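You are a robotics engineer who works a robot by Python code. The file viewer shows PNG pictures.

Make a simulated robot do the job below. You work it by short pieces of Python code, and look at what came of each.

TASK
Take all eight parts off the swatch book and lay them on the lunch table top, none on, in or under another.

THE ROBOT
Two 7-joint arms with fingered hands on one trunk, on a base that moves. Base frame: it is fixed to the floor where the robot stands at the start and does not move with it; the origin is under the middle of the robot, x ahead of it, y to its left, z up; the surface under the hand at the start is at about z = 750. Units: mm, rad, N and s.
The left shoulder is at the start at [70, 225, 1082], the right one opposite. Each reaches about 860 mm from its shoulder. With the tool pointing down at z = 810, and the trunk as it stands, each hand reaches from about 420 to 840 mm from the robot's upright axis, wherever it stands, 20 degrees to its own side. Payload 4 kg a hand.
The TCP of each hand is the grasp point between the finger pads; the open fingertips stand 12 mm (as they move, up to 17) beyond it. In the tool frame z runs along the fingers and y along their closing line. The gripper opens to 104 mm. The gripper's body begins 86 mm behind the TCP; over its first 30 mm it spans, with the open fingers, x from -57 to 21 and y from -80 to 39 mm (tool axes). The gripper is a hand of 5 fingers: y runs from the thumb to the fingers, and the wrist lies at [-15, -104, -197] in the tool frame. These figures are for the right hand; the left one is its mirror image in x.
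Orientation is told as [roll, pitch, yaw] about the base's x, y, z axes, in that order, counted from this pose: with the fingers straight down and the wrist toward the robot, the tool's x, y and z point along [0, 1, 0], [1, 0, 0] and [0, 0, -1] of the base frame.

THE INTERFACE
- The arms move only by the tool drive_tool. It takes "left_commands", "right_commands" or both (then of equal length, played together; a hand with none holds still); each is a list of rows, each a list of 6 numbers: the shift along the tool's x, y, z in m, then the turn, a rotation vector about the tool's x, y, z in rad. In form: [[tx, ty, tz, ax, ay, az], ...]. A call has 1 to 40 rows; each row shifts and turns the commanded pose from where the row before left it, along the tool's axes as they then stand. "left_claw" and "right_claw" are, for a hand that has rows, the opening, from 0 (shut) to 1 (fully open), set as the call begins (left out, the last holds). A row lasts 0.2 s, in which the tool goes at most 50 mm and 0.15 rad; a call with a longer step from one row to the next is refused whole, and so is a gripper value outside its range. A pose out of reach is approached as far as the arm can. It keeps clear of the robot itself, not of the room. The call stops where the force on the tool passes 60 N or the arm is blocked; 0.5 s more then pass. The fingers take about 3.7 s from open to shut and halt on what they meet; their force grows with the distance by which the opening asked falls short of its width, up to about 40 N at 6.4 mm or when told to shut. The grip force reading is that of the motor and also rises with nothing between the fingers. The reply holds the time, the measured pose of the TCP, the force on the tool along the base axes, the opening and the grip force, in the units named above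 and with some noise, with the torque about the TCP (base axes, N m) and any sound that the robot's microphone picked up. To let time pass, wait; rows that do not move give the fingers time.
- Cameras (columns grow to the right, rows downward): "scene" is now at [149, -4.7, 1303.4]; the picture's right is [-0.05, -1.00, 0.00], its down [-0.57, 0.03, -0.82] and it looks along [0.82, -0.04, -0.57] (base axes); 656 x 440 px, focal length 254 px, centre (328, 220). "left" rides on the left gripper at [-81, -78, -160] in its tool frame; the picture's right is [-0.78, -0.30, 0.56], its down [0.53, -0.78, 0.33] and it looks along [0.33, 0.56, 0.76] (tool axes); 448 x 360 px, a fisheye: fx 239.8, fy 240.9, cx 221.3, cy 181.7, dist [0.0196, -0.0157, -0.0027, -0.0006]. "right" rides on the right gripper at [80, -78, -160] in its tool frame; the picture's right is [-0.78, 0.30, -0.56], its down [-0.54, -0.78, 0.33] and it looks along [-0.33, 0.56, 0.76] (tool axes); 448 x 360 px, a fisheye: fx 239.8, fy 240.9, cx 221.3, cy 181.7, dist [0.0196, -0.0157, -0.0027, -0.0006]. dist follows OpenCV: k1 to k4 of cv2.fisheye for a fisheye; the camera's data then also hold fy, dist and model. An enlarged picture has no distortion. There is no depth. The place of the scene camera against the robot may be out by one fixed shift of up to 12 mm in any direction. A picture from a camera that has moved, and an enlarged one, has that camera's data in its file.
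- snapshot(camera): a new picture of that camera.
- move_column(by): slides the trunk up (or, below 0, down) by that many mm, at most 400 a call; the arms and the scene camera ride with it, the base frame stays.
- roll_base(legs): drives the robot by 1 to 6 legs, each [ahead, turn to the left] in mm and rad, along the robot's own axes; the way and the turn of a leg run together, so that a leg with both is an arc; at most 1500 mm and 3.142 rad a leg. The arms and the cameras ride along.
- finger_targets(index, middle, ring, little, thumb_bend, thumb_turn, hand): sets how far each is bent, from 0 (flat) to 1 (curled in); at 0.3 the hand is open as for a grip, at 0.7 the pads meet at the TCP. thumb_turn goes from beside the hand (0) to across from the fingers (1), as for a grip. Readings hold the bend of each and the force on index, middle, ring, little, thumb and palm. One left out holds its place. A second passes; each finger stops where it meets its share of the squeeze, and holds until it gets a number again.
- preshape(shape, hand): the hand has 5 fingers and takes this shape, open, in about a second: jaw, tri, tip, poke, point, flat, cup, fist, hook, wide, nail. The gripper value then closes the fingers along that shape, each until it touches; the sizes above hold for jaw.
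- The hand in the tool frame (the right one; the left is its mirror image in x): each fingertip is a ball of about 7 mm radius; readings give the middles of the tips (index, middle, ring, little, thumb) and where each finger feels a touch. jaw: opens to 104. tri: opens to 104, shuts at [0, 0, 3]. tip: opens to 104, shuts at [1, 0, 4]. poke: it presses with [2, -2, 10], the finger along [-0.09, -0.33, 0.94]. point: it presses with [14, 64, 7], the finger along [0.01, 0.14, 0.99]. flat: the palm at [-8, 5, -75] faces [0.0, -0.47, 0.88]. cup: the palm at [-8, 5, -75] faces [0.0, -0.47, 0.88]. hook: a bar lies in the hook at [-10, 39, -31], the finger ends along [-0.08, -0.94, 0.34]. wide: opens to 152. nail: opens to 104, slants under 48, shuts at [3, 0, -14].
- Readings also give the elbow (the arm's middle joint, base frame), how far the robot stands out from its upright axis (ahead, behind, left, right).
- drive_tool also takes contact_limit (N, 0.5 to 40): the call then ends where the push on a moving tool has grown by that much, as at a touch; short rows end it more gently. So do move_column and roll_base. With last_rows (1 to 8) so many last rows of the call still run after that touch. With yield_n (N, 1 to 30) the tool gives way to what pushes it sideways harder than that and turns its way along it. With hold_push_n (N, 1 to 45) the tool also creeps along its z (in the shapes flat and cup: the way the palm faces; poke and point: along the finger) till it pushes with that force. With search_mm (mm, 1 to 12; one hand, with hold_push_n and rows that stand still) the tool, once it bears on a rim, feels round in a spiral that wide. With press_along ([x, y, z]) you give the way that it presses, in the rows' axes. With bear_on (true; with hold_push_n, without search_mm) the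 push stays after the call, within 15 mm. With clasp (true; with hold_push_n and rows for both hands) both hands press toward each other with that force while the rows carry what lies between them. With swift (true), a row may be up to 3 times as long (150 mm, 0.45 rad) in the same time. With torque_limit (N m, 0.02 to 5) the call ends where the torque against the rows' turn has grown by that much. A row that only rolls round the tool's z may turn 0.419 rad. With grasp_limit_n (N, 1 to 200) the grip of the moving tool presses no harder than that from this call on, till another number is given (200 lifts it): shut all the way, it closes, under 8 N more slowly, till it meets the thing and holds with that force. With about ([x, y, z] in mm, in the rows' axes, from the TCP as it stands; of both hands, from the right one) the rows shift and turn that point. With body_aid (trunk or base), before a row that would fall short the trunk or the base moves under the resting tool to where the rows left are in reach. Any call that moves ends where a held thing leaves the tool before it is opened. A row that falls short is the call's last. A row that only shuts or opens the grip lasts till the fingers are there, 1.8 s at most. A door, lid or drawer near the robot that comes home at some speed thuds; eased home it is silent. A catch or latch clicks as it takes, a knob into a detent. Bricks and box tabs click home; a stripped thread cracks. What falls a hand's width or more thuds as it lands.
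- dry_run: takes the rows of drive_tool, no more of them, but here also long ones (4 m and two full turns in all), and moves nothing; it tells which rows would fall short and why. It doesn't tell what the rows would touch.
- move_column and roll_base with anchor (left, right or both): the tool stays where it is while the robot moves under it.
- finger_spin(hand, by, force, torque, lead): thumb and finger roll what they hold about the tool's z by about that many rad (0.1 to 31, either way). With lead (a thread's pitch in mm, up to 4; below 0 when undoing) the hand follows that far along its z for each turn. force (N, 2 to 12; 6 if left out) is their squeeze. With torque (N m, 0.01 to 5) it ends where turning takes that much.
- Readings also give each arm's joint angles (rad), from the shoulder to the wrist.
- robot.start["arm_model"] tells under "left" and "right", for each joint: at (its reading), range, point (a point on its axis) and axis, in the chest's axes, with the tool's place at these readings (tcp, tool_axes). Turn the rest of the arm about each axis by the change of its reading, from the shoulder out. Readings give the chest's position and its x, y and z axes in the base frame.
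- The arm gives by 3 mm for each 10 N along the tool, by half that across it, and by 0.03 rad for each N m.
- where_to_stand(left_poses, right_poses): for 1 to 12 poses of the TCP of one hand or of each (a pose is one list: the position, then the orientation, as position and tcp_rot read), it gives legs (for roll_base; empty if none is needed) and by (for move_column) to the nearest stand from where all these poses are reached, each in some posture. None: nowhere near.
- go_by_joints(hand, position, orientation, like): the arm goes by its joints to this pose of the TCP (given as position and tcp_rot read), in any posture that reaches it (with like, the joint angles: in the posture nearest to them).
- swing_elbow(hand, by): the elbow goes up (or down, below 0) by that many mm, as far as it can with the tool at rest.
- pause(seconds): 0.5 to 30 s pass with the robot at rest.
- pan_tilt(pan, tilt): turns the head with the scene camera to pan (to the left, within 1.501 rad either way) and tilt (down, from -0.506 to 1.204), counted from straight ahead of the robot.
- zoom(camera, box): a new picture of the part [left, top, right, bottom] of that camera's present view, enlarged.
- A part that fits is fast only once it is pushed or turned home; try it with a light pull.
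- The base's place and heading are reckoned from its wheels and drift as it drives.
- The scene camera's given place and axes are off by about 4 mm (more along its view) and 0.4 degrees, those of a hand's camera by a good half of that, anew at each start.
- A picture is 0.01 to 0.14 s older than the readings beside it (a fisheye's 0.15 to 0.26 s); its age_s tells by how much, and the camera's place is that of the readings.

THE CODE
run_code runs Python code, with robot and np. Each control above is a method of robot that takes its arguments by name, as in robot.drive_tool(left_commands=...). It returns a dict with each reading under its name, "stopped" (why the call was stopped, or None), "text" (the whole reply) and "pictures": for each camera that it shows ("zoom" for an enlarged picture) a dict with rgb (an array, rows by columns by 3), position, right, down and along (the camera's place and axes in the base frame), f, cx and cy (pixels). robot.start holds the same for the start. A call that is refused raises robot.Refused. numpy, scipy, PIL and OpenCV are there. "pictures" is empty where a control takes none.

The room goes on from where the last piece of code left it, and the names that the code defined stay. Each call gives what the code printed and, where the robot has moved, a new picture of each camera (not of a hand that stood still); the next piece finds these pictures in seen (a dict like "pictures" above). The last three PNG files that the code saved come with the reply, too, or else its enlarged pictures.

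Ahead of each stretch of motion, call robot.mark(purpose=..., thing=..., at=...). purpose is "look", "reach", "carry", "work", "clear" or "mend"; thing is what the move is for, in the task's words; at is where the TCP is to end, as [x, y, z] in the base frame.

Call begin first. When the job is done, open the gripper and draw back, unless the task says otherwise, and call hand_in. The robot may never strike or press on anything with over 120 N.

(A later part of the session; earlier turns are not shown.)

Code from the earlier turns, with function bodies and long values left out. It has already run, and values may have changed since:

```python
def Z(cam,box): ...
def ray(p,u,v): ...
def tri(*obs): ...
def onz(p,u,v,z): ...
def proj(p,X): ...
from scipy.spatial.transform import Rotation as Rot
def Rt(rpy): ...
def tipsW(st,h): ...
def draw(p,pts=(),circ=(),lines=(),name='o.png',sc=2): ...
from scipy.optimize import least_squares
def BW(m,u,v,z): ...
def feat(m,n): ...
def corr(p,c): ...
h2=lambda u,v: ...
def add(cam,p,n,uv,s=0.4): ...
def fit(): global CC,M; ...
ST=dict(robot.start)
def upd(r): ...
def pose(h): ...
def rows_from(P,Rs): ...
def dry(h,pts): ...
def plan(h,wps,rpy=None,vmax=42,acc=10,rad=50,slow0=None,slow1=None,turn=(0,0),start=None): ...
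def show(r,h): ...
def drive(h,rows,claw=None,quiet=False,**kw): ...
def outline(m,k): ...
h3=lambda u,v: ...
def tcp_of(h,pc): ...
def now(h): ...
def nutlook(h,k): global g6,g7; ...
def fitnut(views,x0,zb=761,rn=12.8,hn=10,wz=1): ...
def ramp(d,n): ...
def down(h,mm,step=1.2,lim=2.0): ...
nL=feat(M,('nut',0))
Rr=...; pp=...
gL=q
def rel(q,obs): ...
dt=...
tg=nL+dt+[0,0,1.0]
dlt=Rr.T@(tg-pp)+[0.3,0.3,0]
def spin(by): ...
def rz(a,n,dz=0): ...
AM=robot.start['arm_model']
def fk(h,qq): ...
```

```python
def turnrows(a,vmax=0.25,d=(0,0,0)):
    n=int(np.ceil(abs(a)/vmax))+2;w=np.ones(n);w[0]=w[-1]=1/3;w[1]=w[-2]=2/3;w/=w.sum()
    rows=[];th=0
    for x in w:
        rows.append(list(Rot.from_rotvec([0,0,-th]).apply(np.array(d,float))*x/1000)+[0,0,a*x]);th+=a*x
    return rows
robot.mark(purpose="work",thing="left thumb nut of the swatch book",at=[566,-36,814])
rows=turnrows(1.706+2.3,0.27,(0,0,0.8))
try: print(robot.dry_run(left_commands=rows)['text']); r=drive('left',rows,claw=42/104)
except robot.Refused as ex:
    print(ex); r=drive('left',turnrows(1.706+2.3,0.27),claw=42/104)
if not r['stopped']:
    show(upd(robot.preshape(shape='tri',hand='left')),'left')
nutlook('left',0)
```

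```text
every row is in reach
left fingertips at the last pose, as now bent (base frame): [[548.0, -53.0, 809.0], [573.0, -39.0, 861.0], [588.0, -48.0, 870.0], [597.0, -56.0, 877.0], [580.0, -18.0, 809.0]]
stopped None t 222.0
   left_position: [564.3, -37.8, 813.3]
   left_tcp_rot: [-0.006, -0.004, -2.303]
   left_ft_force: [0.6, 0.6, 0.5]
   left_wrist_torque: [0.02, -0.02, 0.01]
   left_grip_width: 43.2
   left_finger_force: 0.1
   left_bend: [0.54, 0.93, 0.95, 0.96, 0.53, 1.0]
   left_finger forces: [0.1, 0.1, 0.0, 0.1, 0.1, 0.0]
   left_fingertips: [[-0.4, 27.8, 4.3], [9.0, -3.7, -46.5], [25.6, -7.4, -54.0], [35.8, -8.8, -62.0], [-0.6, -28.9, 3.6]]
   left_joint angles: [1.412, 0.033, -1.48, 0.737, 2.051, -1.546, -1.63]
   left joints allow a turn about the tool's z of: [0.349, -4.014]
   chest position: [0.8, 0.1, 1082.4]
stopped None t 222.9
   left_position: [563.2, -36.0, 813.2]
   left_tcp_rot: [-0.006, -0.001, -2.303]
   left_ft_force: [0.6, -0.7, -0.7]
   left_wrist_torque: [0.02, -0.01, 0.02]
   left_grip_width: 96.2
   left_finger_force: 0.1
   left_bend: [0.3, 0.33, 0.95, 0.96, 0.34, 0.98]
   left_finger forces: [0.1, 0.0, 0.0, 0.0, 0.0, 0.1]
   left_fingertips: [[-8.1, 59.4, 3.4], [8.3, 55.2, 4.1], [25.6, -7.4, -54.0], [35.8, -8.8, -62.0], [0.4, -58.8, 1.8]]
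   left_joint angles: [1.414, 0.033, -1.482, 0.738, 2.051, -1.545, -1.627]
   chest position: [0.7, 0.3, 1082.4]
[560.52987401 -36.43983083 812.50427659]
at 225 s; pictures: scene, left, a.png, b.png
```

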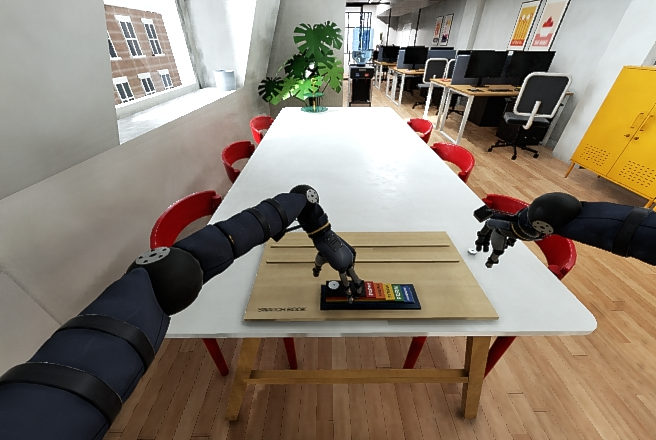

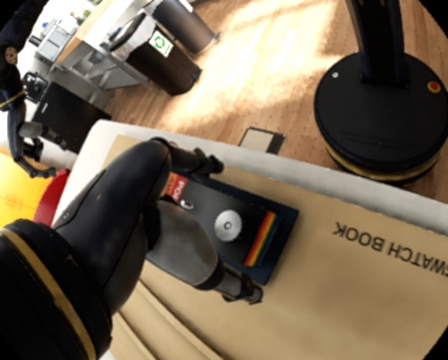

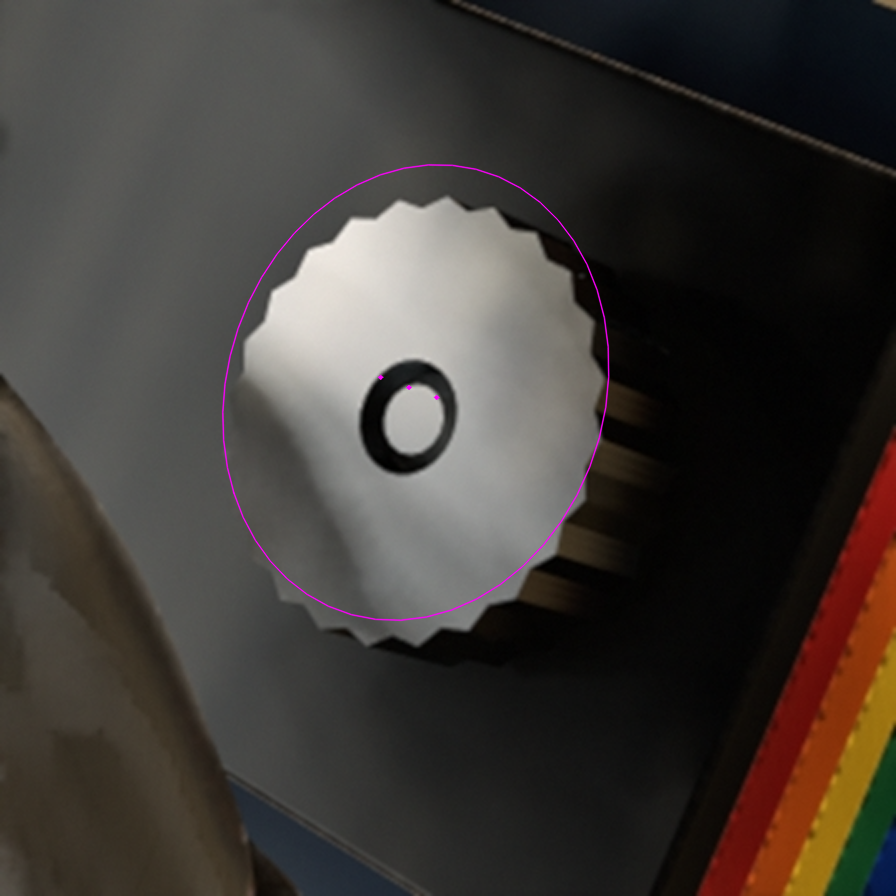

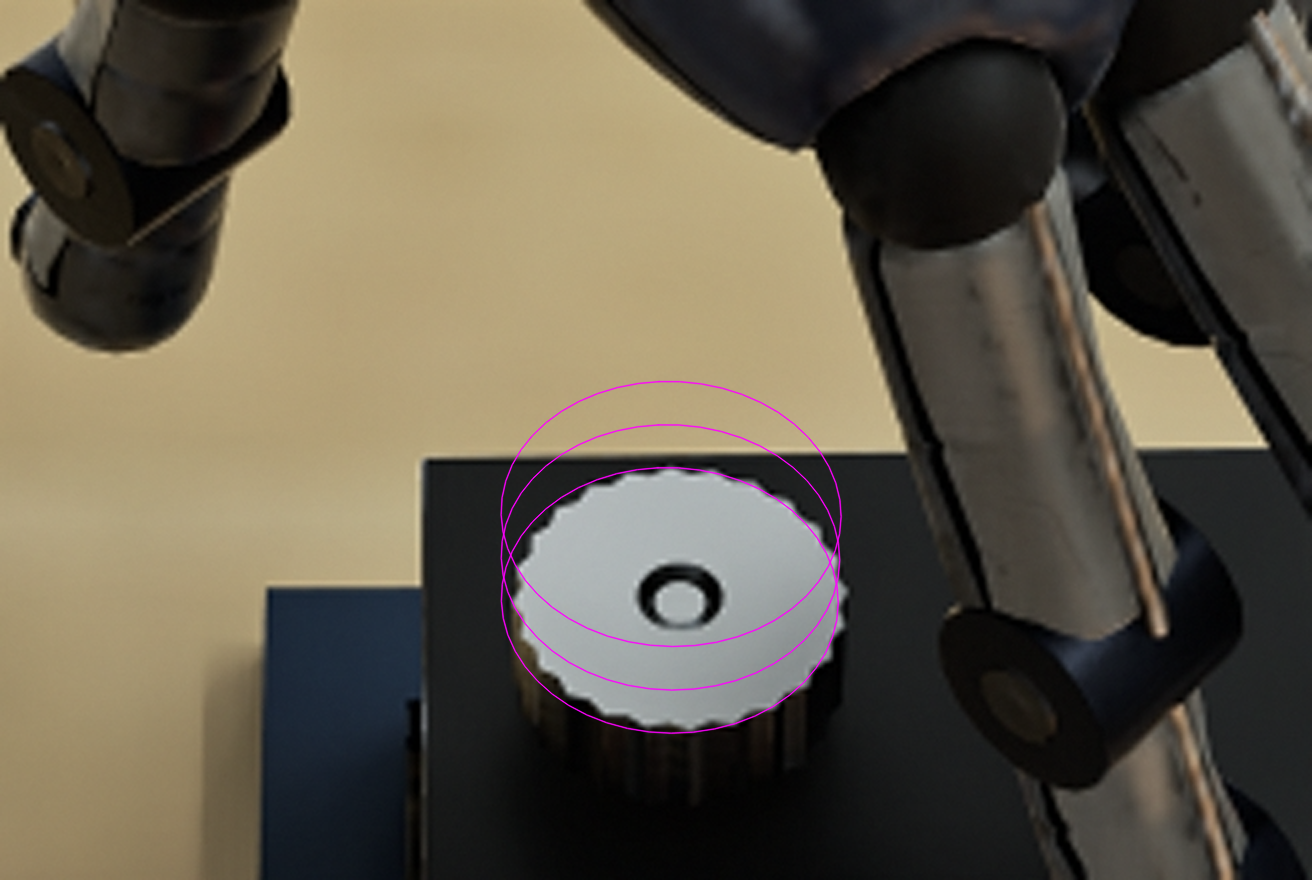

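```python
def brief(h,tag=''):
    print(tag,ST['stopped'],'t',ST['time_s'],ST[h+'_position'],ST[h+'_tcp_rot'],'F',ST[h+'_ft_force'],'w',ST[h+'_grip_width'],'ff',ST[h+'_finger forces'])
def close(h,f,d=(0,0,0)):
    r=drive(h,[list(np.array(d)/1000)+[0,0,0]],claw=0,grasp_limit_n=f,quiet=True)
    for i in range(6):
        ff=ST[h+'_finger forces']
        if ff[4]>0.6*f and ff[0]+ff[1]>0.6*f: break
        r=drive(h,[[0]*6]*2,quiet=True)
    return r
robot.mark(purpose="work",thing="left thumb nut of the swatch book",at=[566,-36,814])
drive('left',ramp((0.6,-0.6,0.4),10),claw=36/104,grasp_limit_n=200,quiet=True);brief('left','pre')
r=close('left',5);show(r,'left')
ff=ST['left_finger forces']
if ff[4]>2.5:
    r=drive('left',turnrows(-3.3,0.25,(0,0,-0.55)))
nutlook('left',0)
```

```text
pre None t 228.4 [564.7, -36.1, 812.5] [-0.006, -0.001, -2.303] F [-0.9, 0.0, 0.5] w 35.4 ff [0.0, 0.4, 0.0, 0.1, 0.0, 0.0]
stopped None t 229.9
   left_position: [564.5, -36.2, 812.7]
   left_tcp_rot: [-0.006, -0.003, -2.303]
   left_ft_force: [-0.8, 0.3, 0.7]
   left_mean force: [-0.17, 0.0, 1.29]
   left_wrist_torque: [-0.05, 0.06, 0.0]
   left_grip_width: 19.5
   left_finger_force: 4.5
   left_bend: [0.62, 0.63, 0.98, 0.99, 0.62, 1.0]
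   left_finger forces: [3.8, 1.5, 0.0, 0.0, 3.5, 0.1]
   left_fingertips: [[-8.6, 15.5, 4.1], [8.9, 16.5, 4.2], [24.8, -7.3, -60.2], [36.0, -8.3, -65.5], [-0.3, -18.2, 3.4]]
   left_touch: [[-6.4, 13.9, 6.7], [5.8, 11.3, 4.6], -, -, [0.2, -12.2, 2.7]]
   left_joint angles: [1.412, 0.026, -1.48, 0.723, 2.049, -1.548, -1.635]
   left joints allow a turn about the tool's z of: [0.349, -4.014]
   chest position: [0.5, 0.3, 1082.4]
stopped None t 233.6
   left_position: [564.6, -36.1, 812.9]
   left_tcp_rot: [0.0, 0.0, 1.002]
   left_ft_force: [-2.5, 0.7, 1.7]
   left_wrist_torque: [-0.05, 0.0, -0.05]
   left_grip_width: 17.5
   left_finger_force: 4.8
   left_bend: [0.63, 0.63, 1.0, 1.0, 0.63, 1.0]
   left_finger forces: [2.9, 2.4, 0.0, 0.0, 6.0, 0.0]
   left_fingertips: [[-8.0, 16.3, 4.0], [8.9, 16.5, 4.2], [25.1, -4.7, -63.9], [36.3, -5.7, -68.6], [0.9, -18.6, 2.7]]
   left_touch: [[-5.5, 12.1, 3.8], [6.9, 11.5, 3.5], -, -, [0.2, -14.9, 3.9]]
   left_joint angles: [1.503, -0.093, -1.71, 1.204, 1.072, -1.854, 2.271]
   left joints allow a turn about the tool's z of: [3.665, -0.698]
   chest position: [0.8, -0.0, 1081.3]
[567.21595975 -35.61307971 812.59127254]
at 234 s; pictures: scene, left, a.png, b.png
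```

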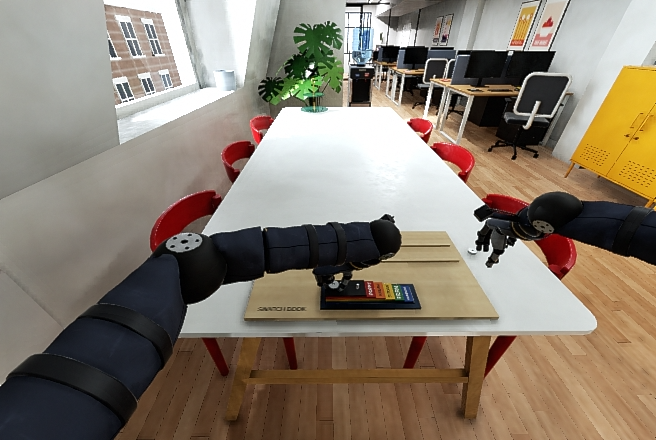

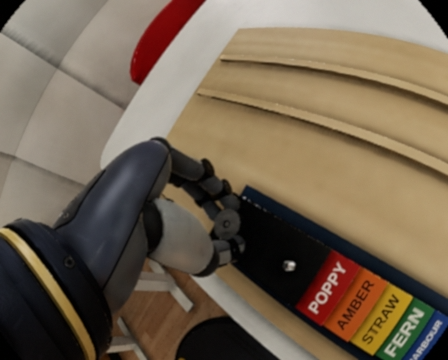

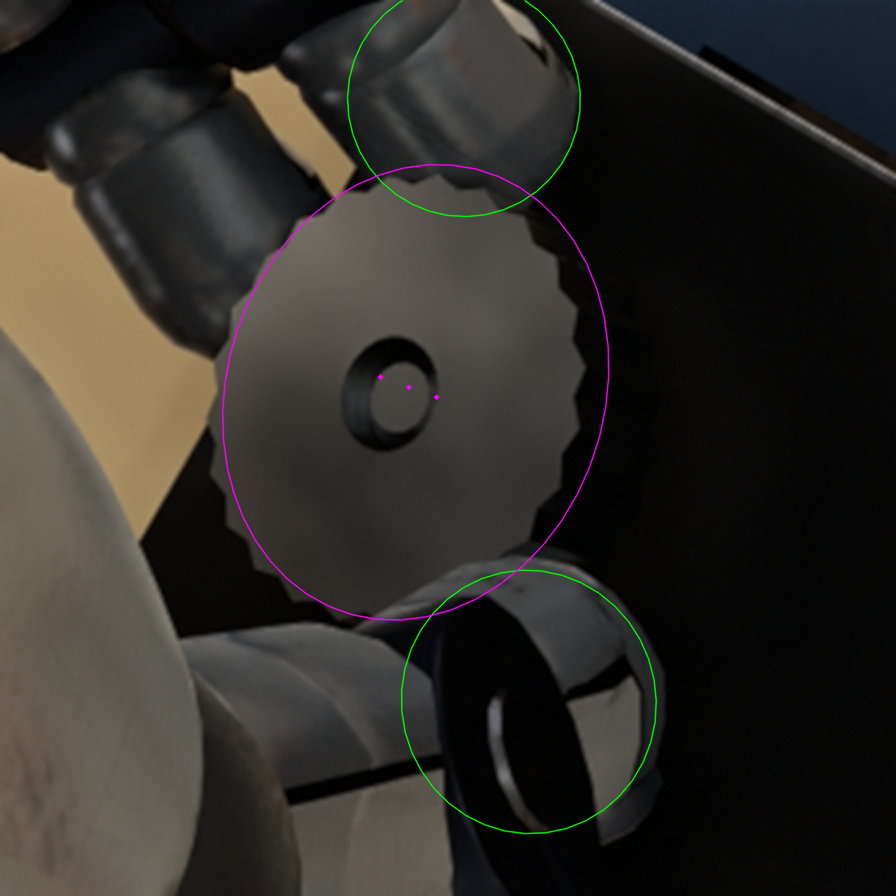

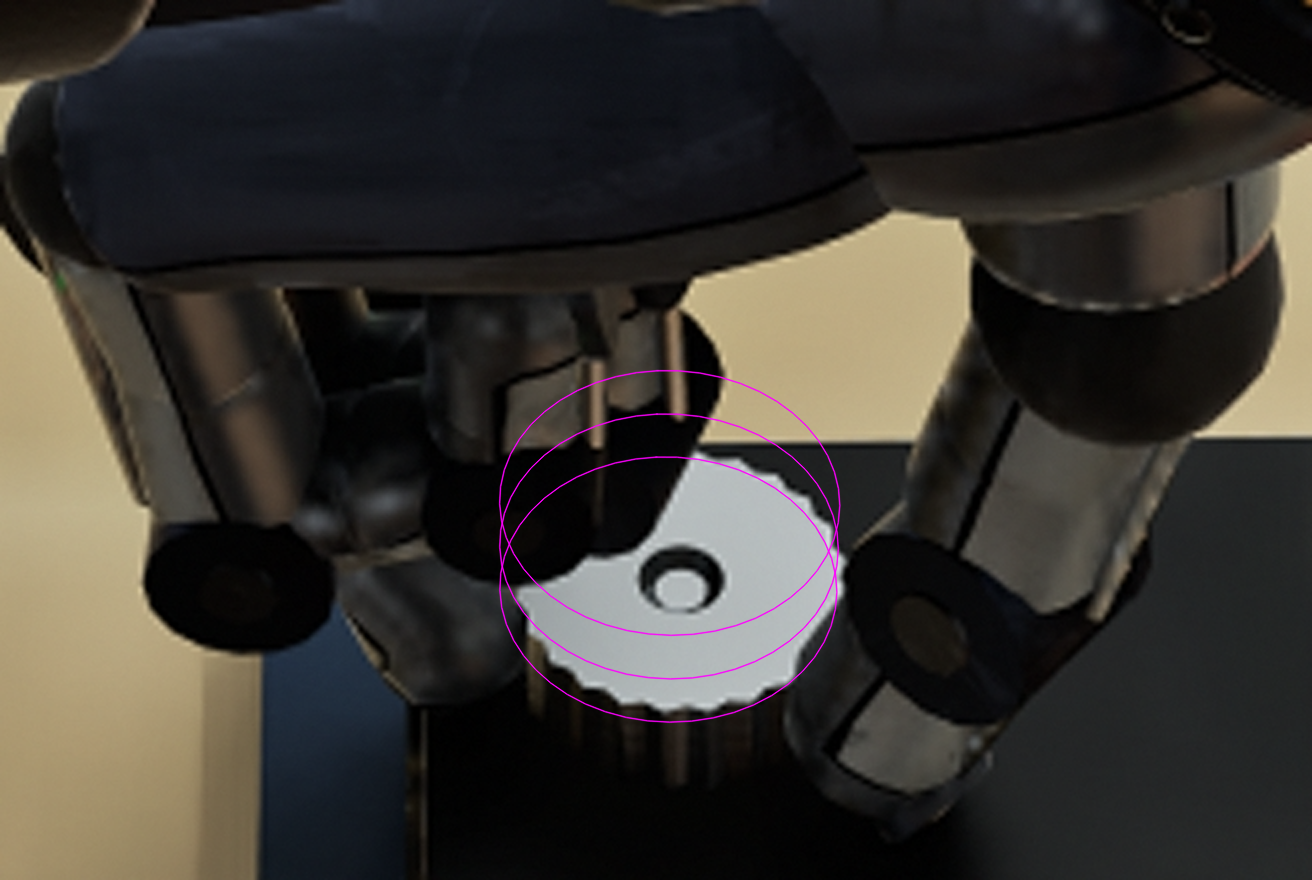

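```python
def stroke(a=3.3,dback=(0,0,0),rise=None,back=3.3):
    r=drive('left',[[0]*6]*2+turnrows(back,0.28,dback),claw=35/104,quiet=True);brief('left','back')
    if r['stopped']: return False
    close('left',5);brief('left','grip')
    if ST['left_finger forces'][4]<2 or ST['left_grip_width']<14: return False
    r=drive('left',turnrows(-a,0.25,(0,0,-(a/6 if rise is None else rise))),quiet=True);brief('left','turn')
    return not r['stopped']
robot.mark(purpose="work",thing="left thumb nut of the swatch book",at=[566,-36,816])
for i in range(4):
    if not stroke(dback=(0.3,-0.3,-0.4) if i==0 else (0,0,0)): break
nutlook('left',0)
```

```text
back None t 238.1 [564.2, -37.2, 813.1] [-0.004, -0.011, -2.302] F [1.4, 0.8, -0.7] w 35.2 ff [0.1, 0.0, 0.0, 0.0, 0.9, 0.1]
grip None t 239.6 [565.8, -36.7, 811.3] [-0.004, -0.006, -2.301] F [0.6, 1.1, 1.9] w 18.8 ff [1.8, 2.7, 0.1, 0.1, 6.8, 0.1]
turn None t 243.2 [565.9, -36.8, 811.2] [-0.002, 0.001, 0.999] F [-0.5, 1.3, 0.3] w 19.9 ff [2.3, 2.7, 0.0, 0.1, 5.0, 0.0]
back None t 247.6 [564.4, -36.5, 811.9] [-0.007, -0.006, -2.305] F [0.1, 0.5, 0.8] w 36.7 ff [0.0, 0.0, 0.0, 0.1, 0.1, 0.0]
grip None t 249.5 [564.6, -37.3, 813.0] [-0.008, -0.005, -2.3] F [-0.7, -0.7, -1.2] w 21.0 ff [1.8, 1.8, 0.0, 0.1, 3.4, 0.1]
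turn None t 253.2 [564.7, -35.7, 811.9] [0.003, 0.001, 1.002] F [1.6, 0.7, 3.5] w 20.0 ff [3.1, 2.5, 0.0, 0.1, 5.2, 0.0]
back None t 257.7 [568.3, -41.5, 824.4] [0.012, -0.022, -2.299] F [6.8, -7.7, 22.3] w 32.2 ff [19.5, 4.5, 0.1, 0.0, 0.1, 0.1]
grip None t 263.5 [566.5, -39.7, 819.3] [0.01, -0.007, -2.3] F [6.1, -2.4, 14.9] w 4.5 ff [18.6, 0.1, 0.0, 0.0, 0.0, 0.0]
[564.10309644 -37.97311912 820.23756897]
at 264 s; pictures: scene, left, a.png, b.png
```

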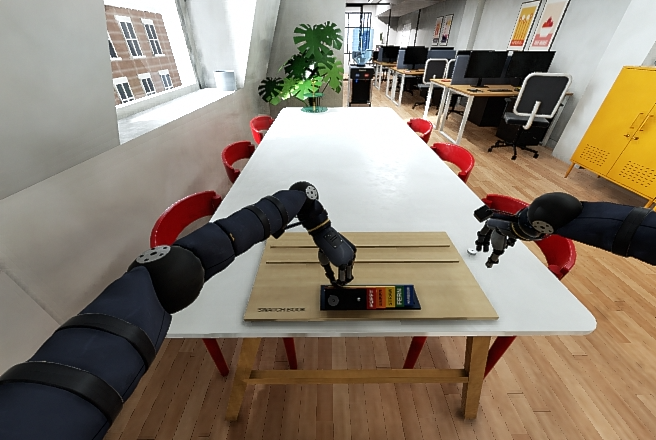

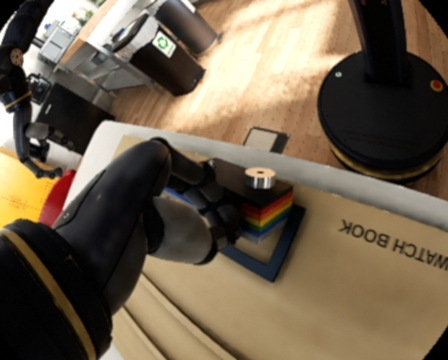

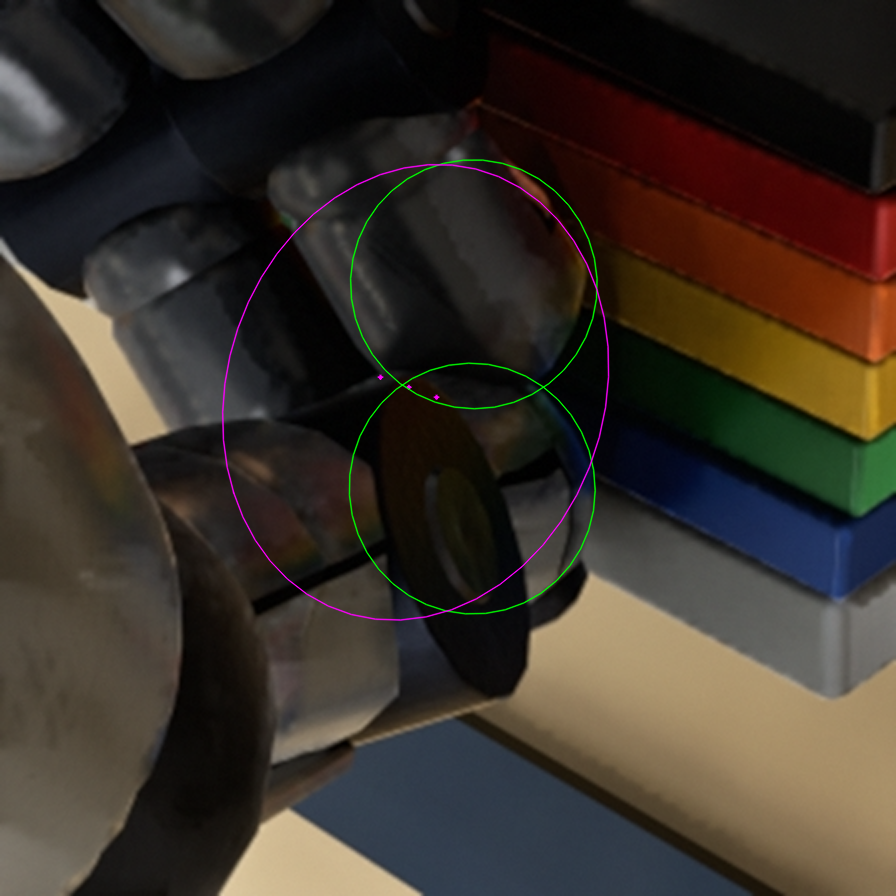

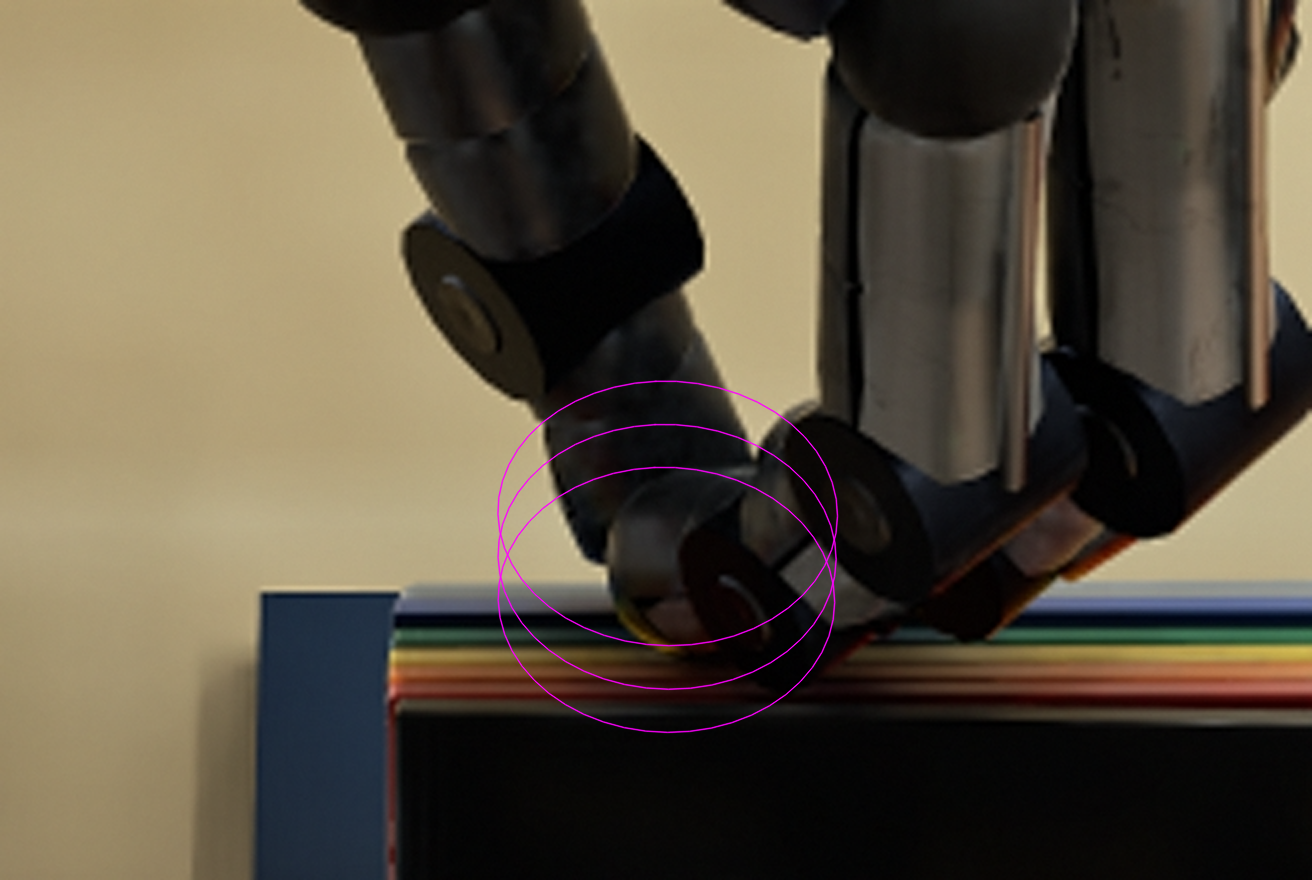

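```python
show(ST,'left')
k1=Z('left',[160,130,320,290]);k2=Z('scene',[312,255,428,320]);
sr=robot.snapshot(camera='right')['pictures']['right']
draw(corr(k1,CC['left']),name='a.png',sc=3);draw(k2,name='b.png');
k3=Z('right',[0,160,70,280]);draw(k3,name='c.png')
```

```text
stopped None t 263.5
   left_position: [566.5, -39.7, 819.3]
   left_tcp_rot: [0.01, -0.007, -2.3]
   left_ft_force: [6.1, -2.4, 14.9]
   left_mean force: [6.68, -2.92, 15.06]
   left_wrist_torque: [0.04, 0.16, 0.02]
   left_grip_width: 4.5
   left_finger_force: 3.2
   left_bend: [0.73, 0.71, 0.99, 1.0, 0.71, 1.0]
   left_finger forces: [18.6, 0.1, 0.0, 0.0, 0.0, 0.0]
   left_fingertips: [[-6.8, 2.7, -1.5], [9.2, 5.8, 3.2], [25.1, -6.3, -61.7], [37.7, -6.6, -66.6], [-0.3, -6.1, 2.7]]
   left_touch: [[-10.2, 4.0, 5.2], -, -, -, -]
   left_joint angles: [1.421, 0.024, -1.468, 0.717, 2.053, -1.55, -1.639]
   left joints allow a turn about the tool's z of: [0.349, -4.014]
   chest position: [0.3, -1.2, 1082.9]
at 264 s; pictures: a.png, b.png, c.png
```

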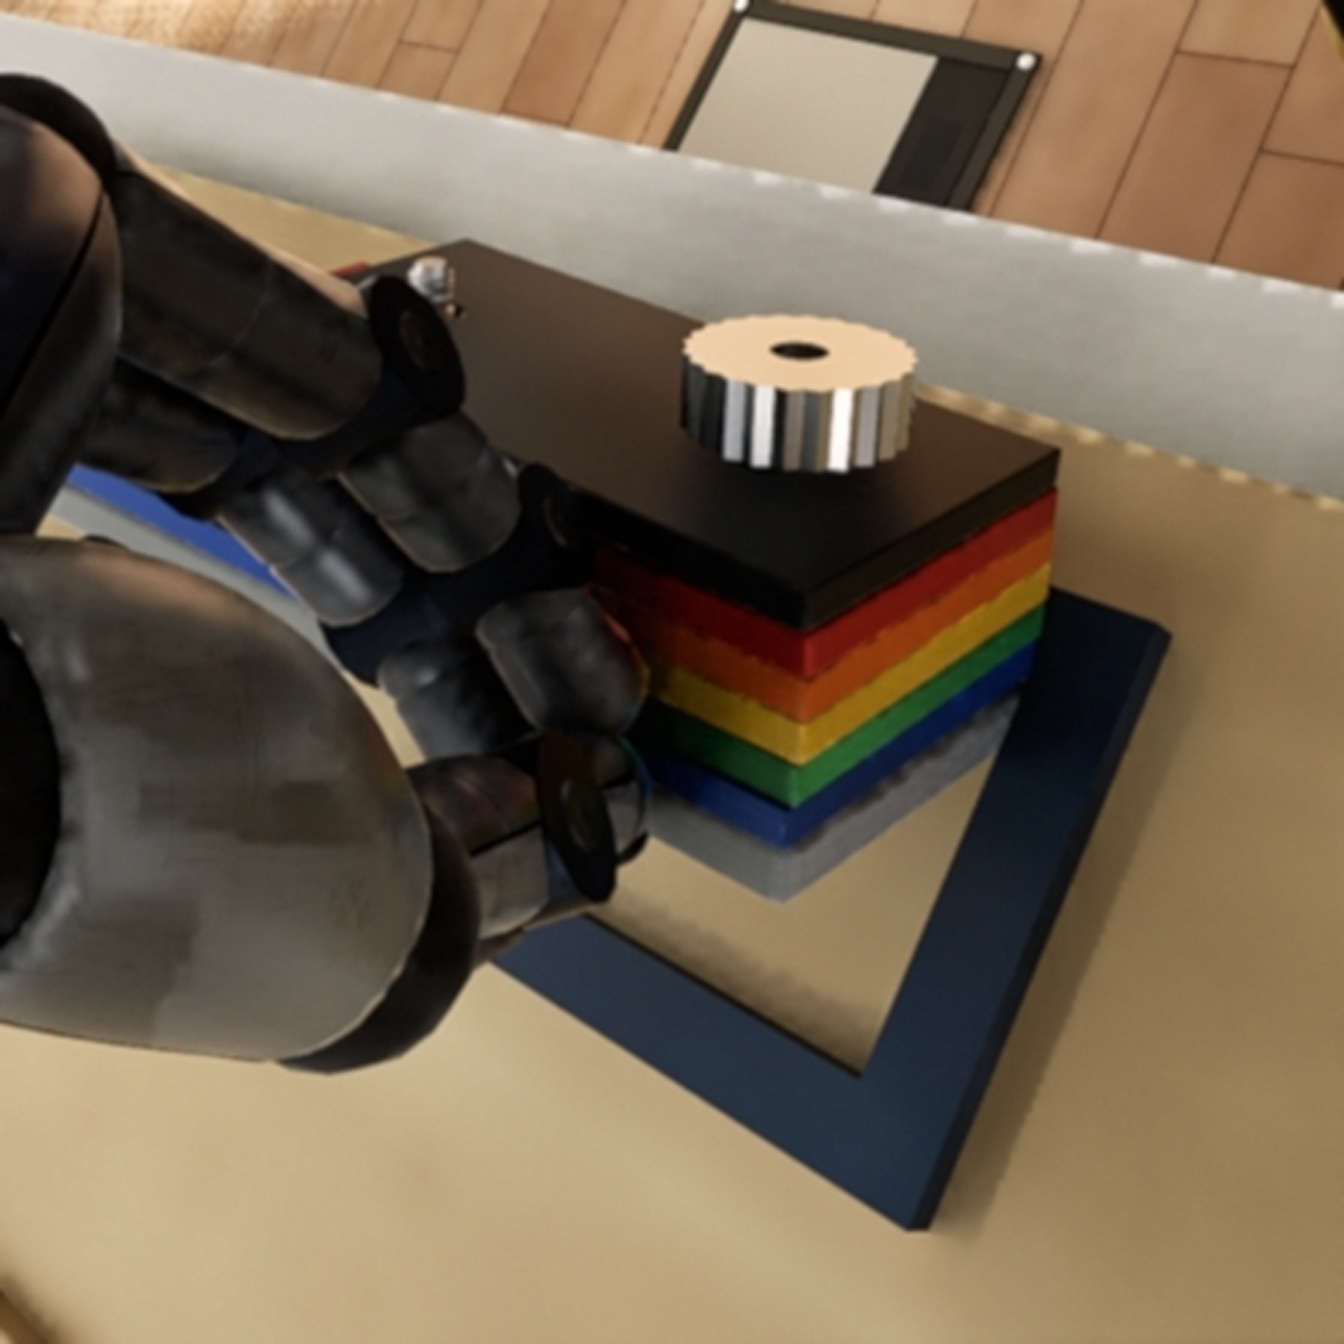

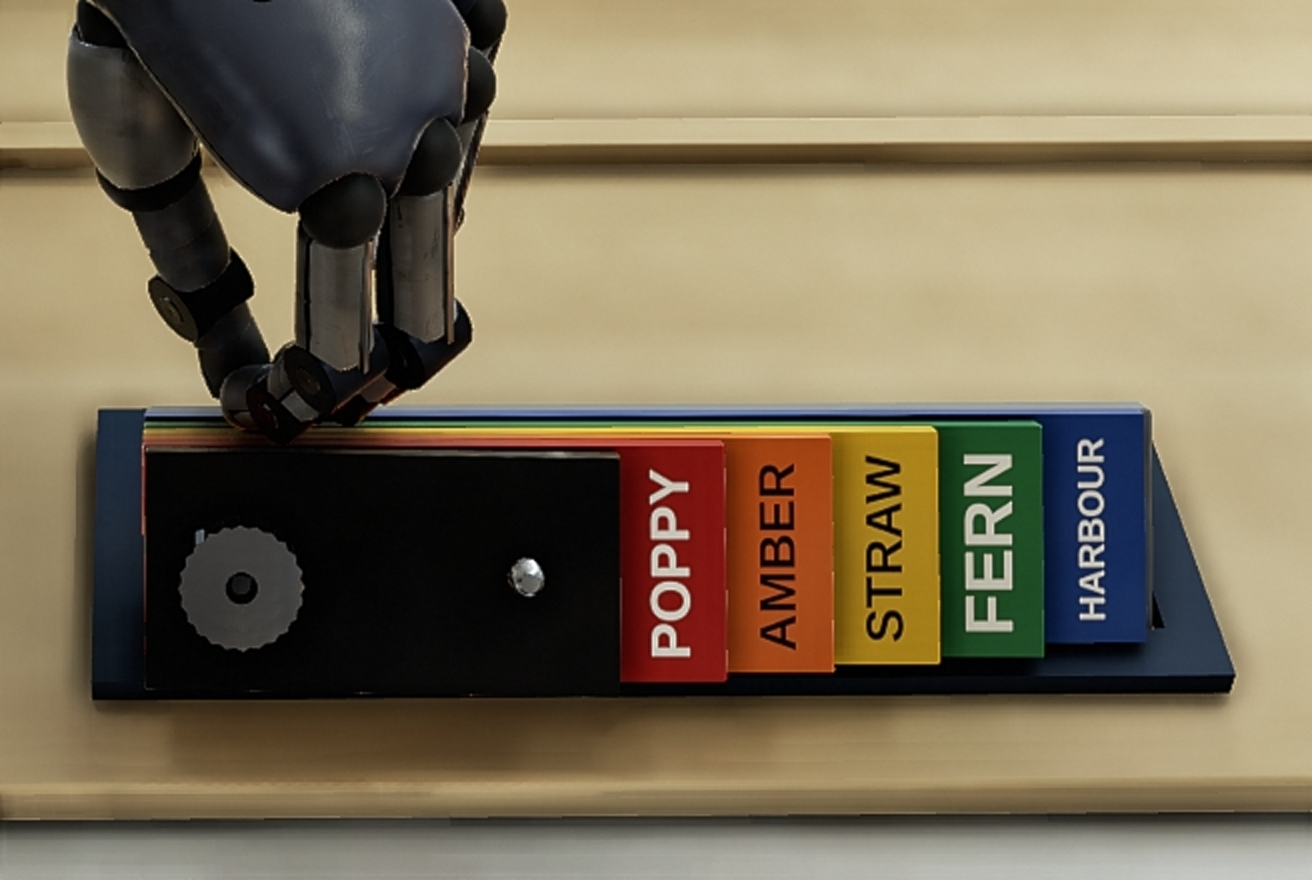

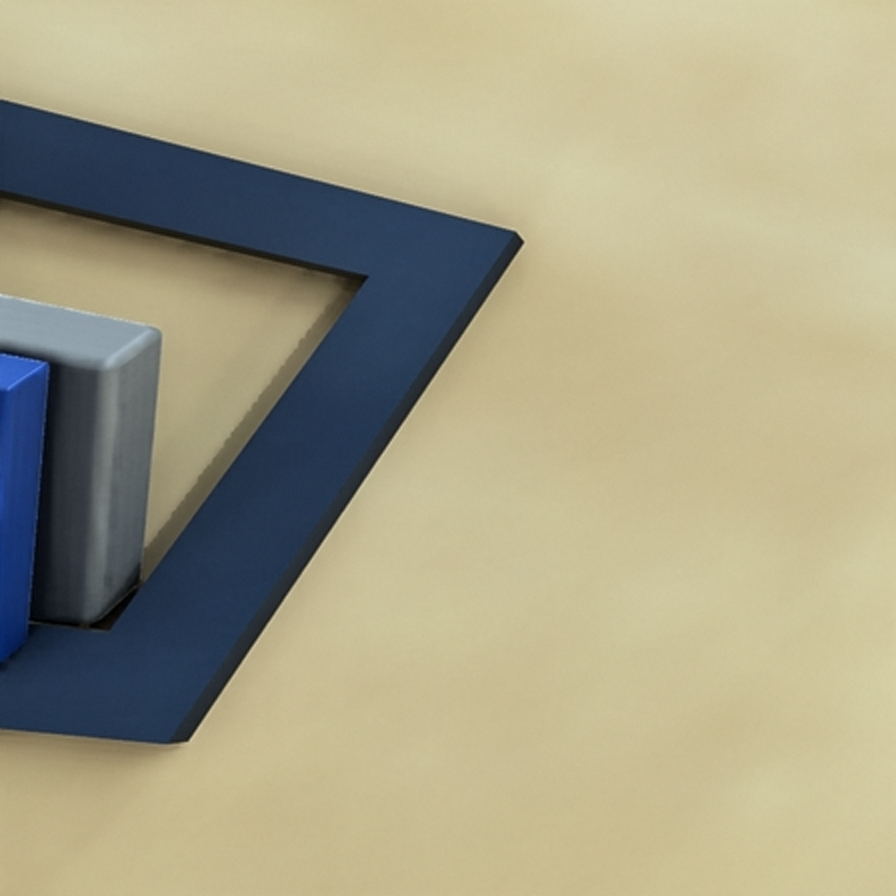

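```python
ZB=M['zc']-6*M['t']-8
def tilted(u,v,h,th,dv,dz):
    v2=(v+M['W']/2)*np.cos(th)-h*np.sin(th);z2=(v+M['W']/2)*np.sin(th)+h*np.cos(th)
    return BW(M,u,-M['W']/2+dv+v2,ZB+dz+z2)
H=M['zc']-ZB;w=M['W']/2;uL=-M['a'];uR=M['e0']
qa,qb=corr(k1,CC['left']),corr(k2,CC['scene'])
oa=[((uL,w,H),(805,592)),((uL,-w,H),(1059,450)),((uR,-w,H),(467,239)),((uL,w,8),(785,848)),((uL,w,8+3*M['t']),(803,722))]
ob=[((uL,w,H),(148,453)),((uR,w,H),(620,460)),((uR,-w,H),(620,696)),((uL,-w,H),(146,688)),((60,0,H+12.4),(527,577)),((uR+120.3,w,13),(1142,414)),((uR+120.3,-w,13),(1146,641))]
def res(x):
    r_=[]
    def a_(q,X,uv): o,dd=ray(q,*uv);r_.extend(np.cross(X-o,dd))
    for P,uv in oa: a_(qa,tilted(*P,*x[:3])+x[3:6],h3(*uv))
    for P,uv in ob: a_(qb,tilted(*P,*x[:3])+x[6:9],h2(*uv))
    for n,uv in [('FL',(907,1228)),('NL',(1157,622))]: a_(qa,feat(M,('base',n))+x[3:6],h3(*uv))
    for n,uv in [('NR',(1235,675)),('NL',(93,681)),('FL',(99,409))]: a_(qb,feat(M,('base',n))+x[6:9],h2(*uv))
    return np.r_[r_,x[3:]*0.15]
s=least_squares(res,[0.7,3,0]+[0]*6);print(np.degrees(s.x[0]),s.x.round(2),np.std(s.fun),'ZB',ZB)
def uvz(X):
    d_=np.array(X)-[M['x0'],M['y0'],0];c_,s_=np.cos(M['psi']),np.sin(M['psi']);return np.array([d_[0]*s_-d_[1]*c_,d_[0]*c_+d_[1]*s_,d_[2]]).round(1)
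print('inner FL',uvz(onz(qa,*h3(861,1077),M['zb']+s.x[5])-s.x[3:6]))
for hh in (0,-1,1): print(hh,(proj(qa,tilted(uL-.5,w,hh,*s.x[:3])+s.x[3:6])+.5)*3)
for zz in (4,5,6,7): print('frame bottom',zz,(proj(qb,feat(M,('base','NR'))+s.x[6:9]-[0,0,zz])+.5)*2)
pp,Rr=tcp_of('left',k1)
for P in ST['left_fingertips'][:2]+[ST['left_fingertips'][4],[-10.2,4,5.2],[0,0,0]]: print(uvz(pp+Rr@np.array(P)-s.x[3:6]))
print('far face',[uvz(tilted(0,w,hh,*s.x[:3])) for hh in (0,8,18,28,38)])
```

```text
52.29706527630825 [ 0.91  2.86 -0.08 -3.93  1.58  3.01  0.74  0.56 -0.47] 0.8087736721149116 ZB 759.917432882754
inner FL [-20.5  25.6 766.3]
0 [794.76620845 906.13569804]
-1 [794.3837222  913.84336718]
1 [795.15027691 898.39614506]
frame bottom 4 [1228.97264447  685.54858301]
frame bottom 5 [1228.02303794  688.32862509]
frame bottom 6 [1227.07517253  691.10356989]
frame bottom 7 [1226.12904346  693.87343144]
[  1.6  -4.2 818.7]
[ 14.2   6.2 814.2]
[ -1.    6.4 814.5]
[ 5.00e-01 -7.60e+00  8.12e+02]
[  3.8   2.8 817.2]
far face [array([ -0. ,   8.4, 798.9]), array([  0. ,   2. , 803.8]), array([  0. ,  -5.9, 810. ]), array([  0. , -13.8, 816.1]), array([  0. , -21.7, 822.2])]
at 264 s; pictures: none, as the robot has not moved
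```

```python
def arcrows(a0,R0_,a1,R1_,n):
    _,Rr=pose('left');Rr=Rt([0,0,ST['left_tcp_rot'][2]])
    t=np.linspace(0,1,n+1);t=0.5*t+0.5*t*t*(3-2*t)
    P=[BW(M,0,-23+(R0_+(R1_-R0_)*x)*np.cos(np.radians(a0+(a1-a0)*x)),762+(R0_+(R1_-R0_)*x)*np.sin(np.radians(a0+(a1-a0)*x))) for x in t]
    return rows_from(P,[Rr]*len(P))
def booklook():
    global k1,k2,k3
    k1=Z('left',[160,110,340,290]);k2=Z('scene',[312,255,428,320]);k3=Z('right',[0,170,60,270])
    draw(k1,name='a.png',sc=2);draw(k2,name='b.png');draw(k3,name='c.png',sc=1)
robot.mark(purpose="mend",thing="tipped swatch book",at=[606,-38,793])
r=drive('left',arcrows(74.7,47.4,56,53.5,9))
booklook()
```

```text
stopped None t 265.8
   left_position: [585.6, -36.1, 813.4]
   left_tcp_rot: [0.003, -0.006, -2.299]
   left_ft_force: [5.2, 0.0, 6.5]
   left_wrist_torque: [0.0, 0.07, 0.0]
   left_grip_width: 2.0
   left_finger_force: 3.0
   left_bend: [0.71, 0.71, 1.0, 1.0, 0.7, 1.0]
   left_finger forces: [8.7, 0.0, 0.0, 0.0, 0.1, 0.0]
   left_fingertips: [[-7.5, 4.8, 1.2], [9.2, 5.8, 3.2], [24.6, -4.7, -61.6], [35.7, -7.1, -68.6], [-0.7, -5.1, 2.4]]
   left_touch: [[-10.2, 10.0, 4.0], -, -, -, -]
   left_joint angles: [1.424, -0.066, -1.463, 0.506, 2.04, -1.606, -1.744]
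   left joints allow a turn about the tool's z of: [0.0, -3.84]
   chest position: [-0.5, 0.2, 1082.2]
at 266 s; pictures: scene, left, a.png, b.png, c.png
```

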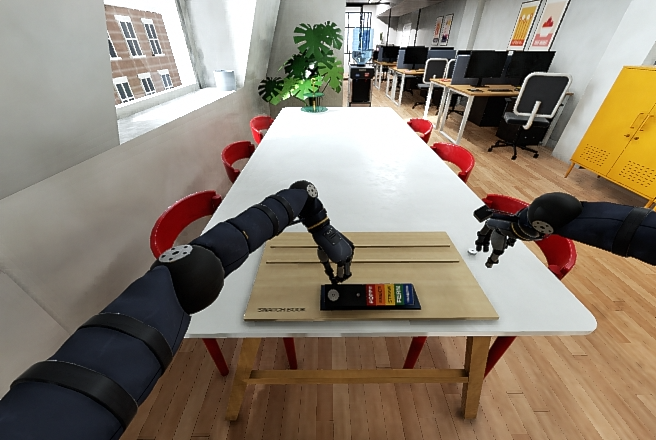

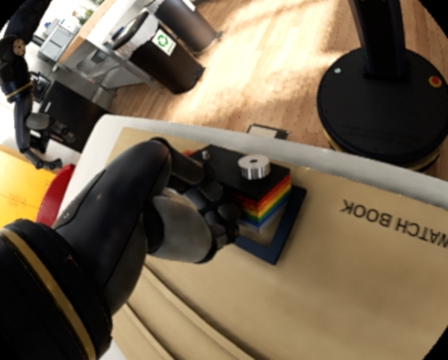

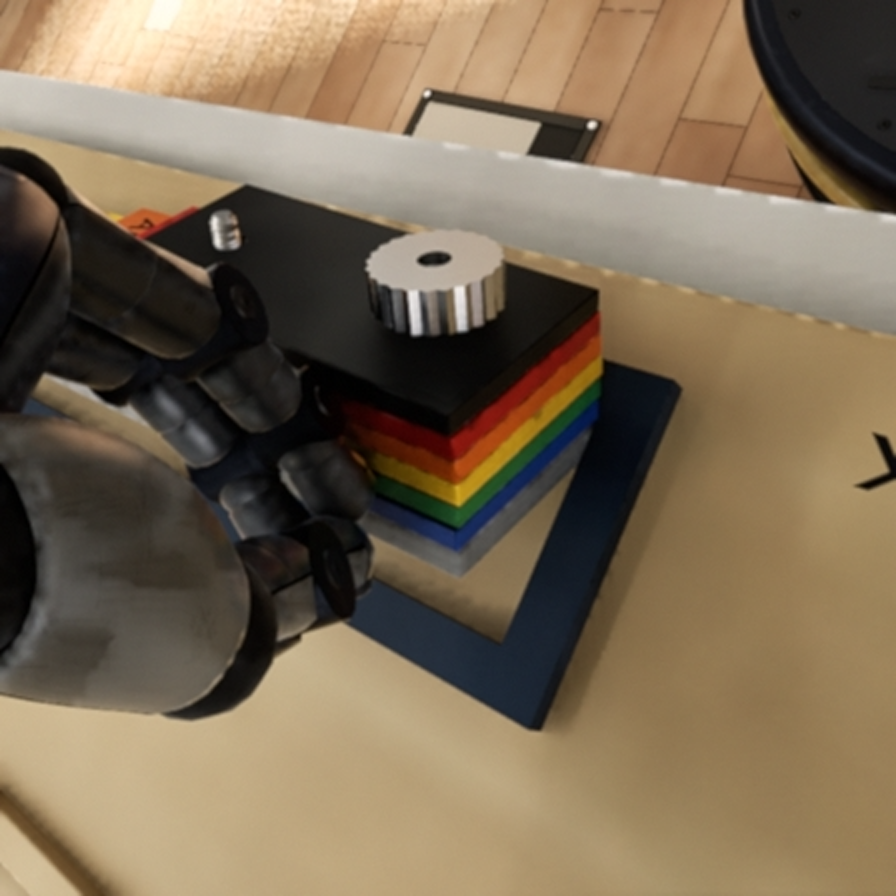

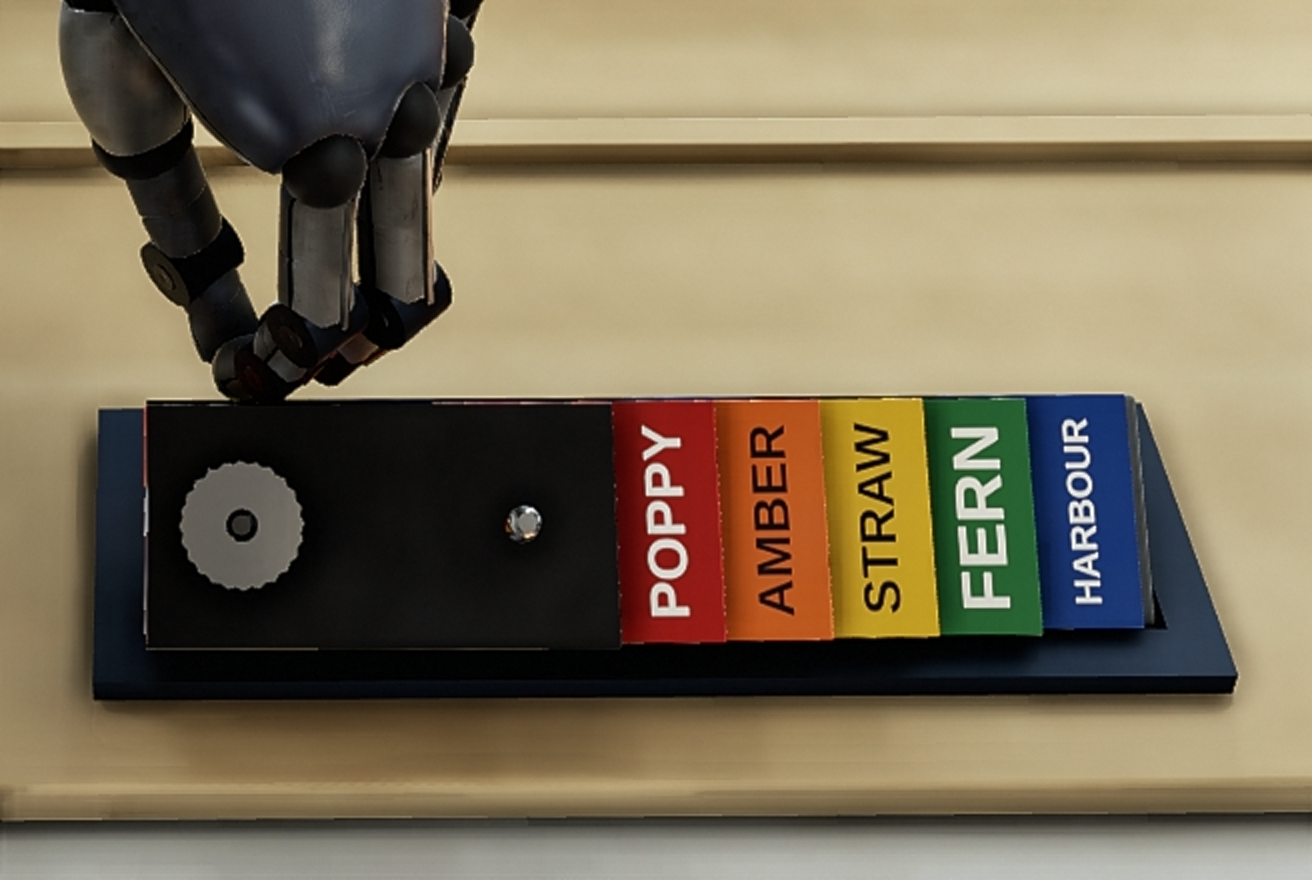

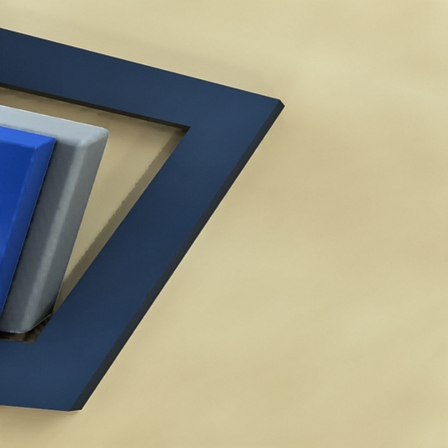

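```python
def arcrows(a0,R0_,a1,R1_,n,y0_,y1_):
    t=np.linspace(0,1,n+1);t=0.5*t+0.5*t*t*(3-2*t)
    Rs=[Rt([0,0,y0_+(y1_-y0_)*x]) for x in t]
    P=[BW(M,0,-23+(R0_+(R1_-R0_)*x)*np.cos(np.radians(a0+(a1-a0)*x)),762+(R0_+(R1_-R0_)*x)*np.sin(np.radians(a0+(a1-a0)*x)))-Rr@[-9.5,8,4] for x,Rr in zip(t,Rs)]
    return rows_from(P,Rs)
rows=arcrows(56,53.5,34,55,11,-2.3,-1.85);rows2=arcrows(34,55,21,56,7,-1.85,-1.65)
tx=robot.dry_run(left_commands=rows+rows2)['text'];print(tx)
if 'every row' in tx:
    robot.mark(purpose="mend",thing="tipped swatch book",at=[606,-38,793])
    r=drive('left',rows)
    booklook()
```

```text
every row is in reach
left fingertips at the last pose, as now bent (base frame): [[595.0, -35.0, 785.0], [611.0, -37.0, 783.0], [628.0, -27.0, 848.0], [639.0, -26.0, 854.0], [602.0, -26.0, 783.0]]
stopped None t 268.5
   left_position: [599.0, -31.2, 798.8]
   left_tcp_rot: [0.008, -0.004, -1.85]
   left_ft_force: [4.2, 1.0, 2.4]
   left_wrist_torque: [-0.02, 0.04, 0.03]
   left_grip_width: 1.2
   left_finger_force: 3.2
   left_bend: [0.71, 0.71, 0.99, 1.0, 0.7, 1.0]
   left_finger forces: [4.3, 0.1, 0.0, 0.0, 0.0, 0.0]
   left_fingertips: [[-7.4, 7.7, 2.6], [8.8, 5.0, 3.3], [25.6, -5.7, -60.5], [37.3, -7.3, -66.5], [0.4, -4.6, 2.2]]
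   left_touch: [[-15.9, 20.1, -7.6], -, -, -, -]
   left_joint angles: [1.393, 0.143, -1.499, 0.852, 2.025, -1.243, -1.272]
   left joints allow a turn about the tool's z of: [0.349, -3.316]
   chest position: [-0.4, 0.2, 1081.6]
at 268 s; pictures: scene, left, a.png, b.png, c.png
```

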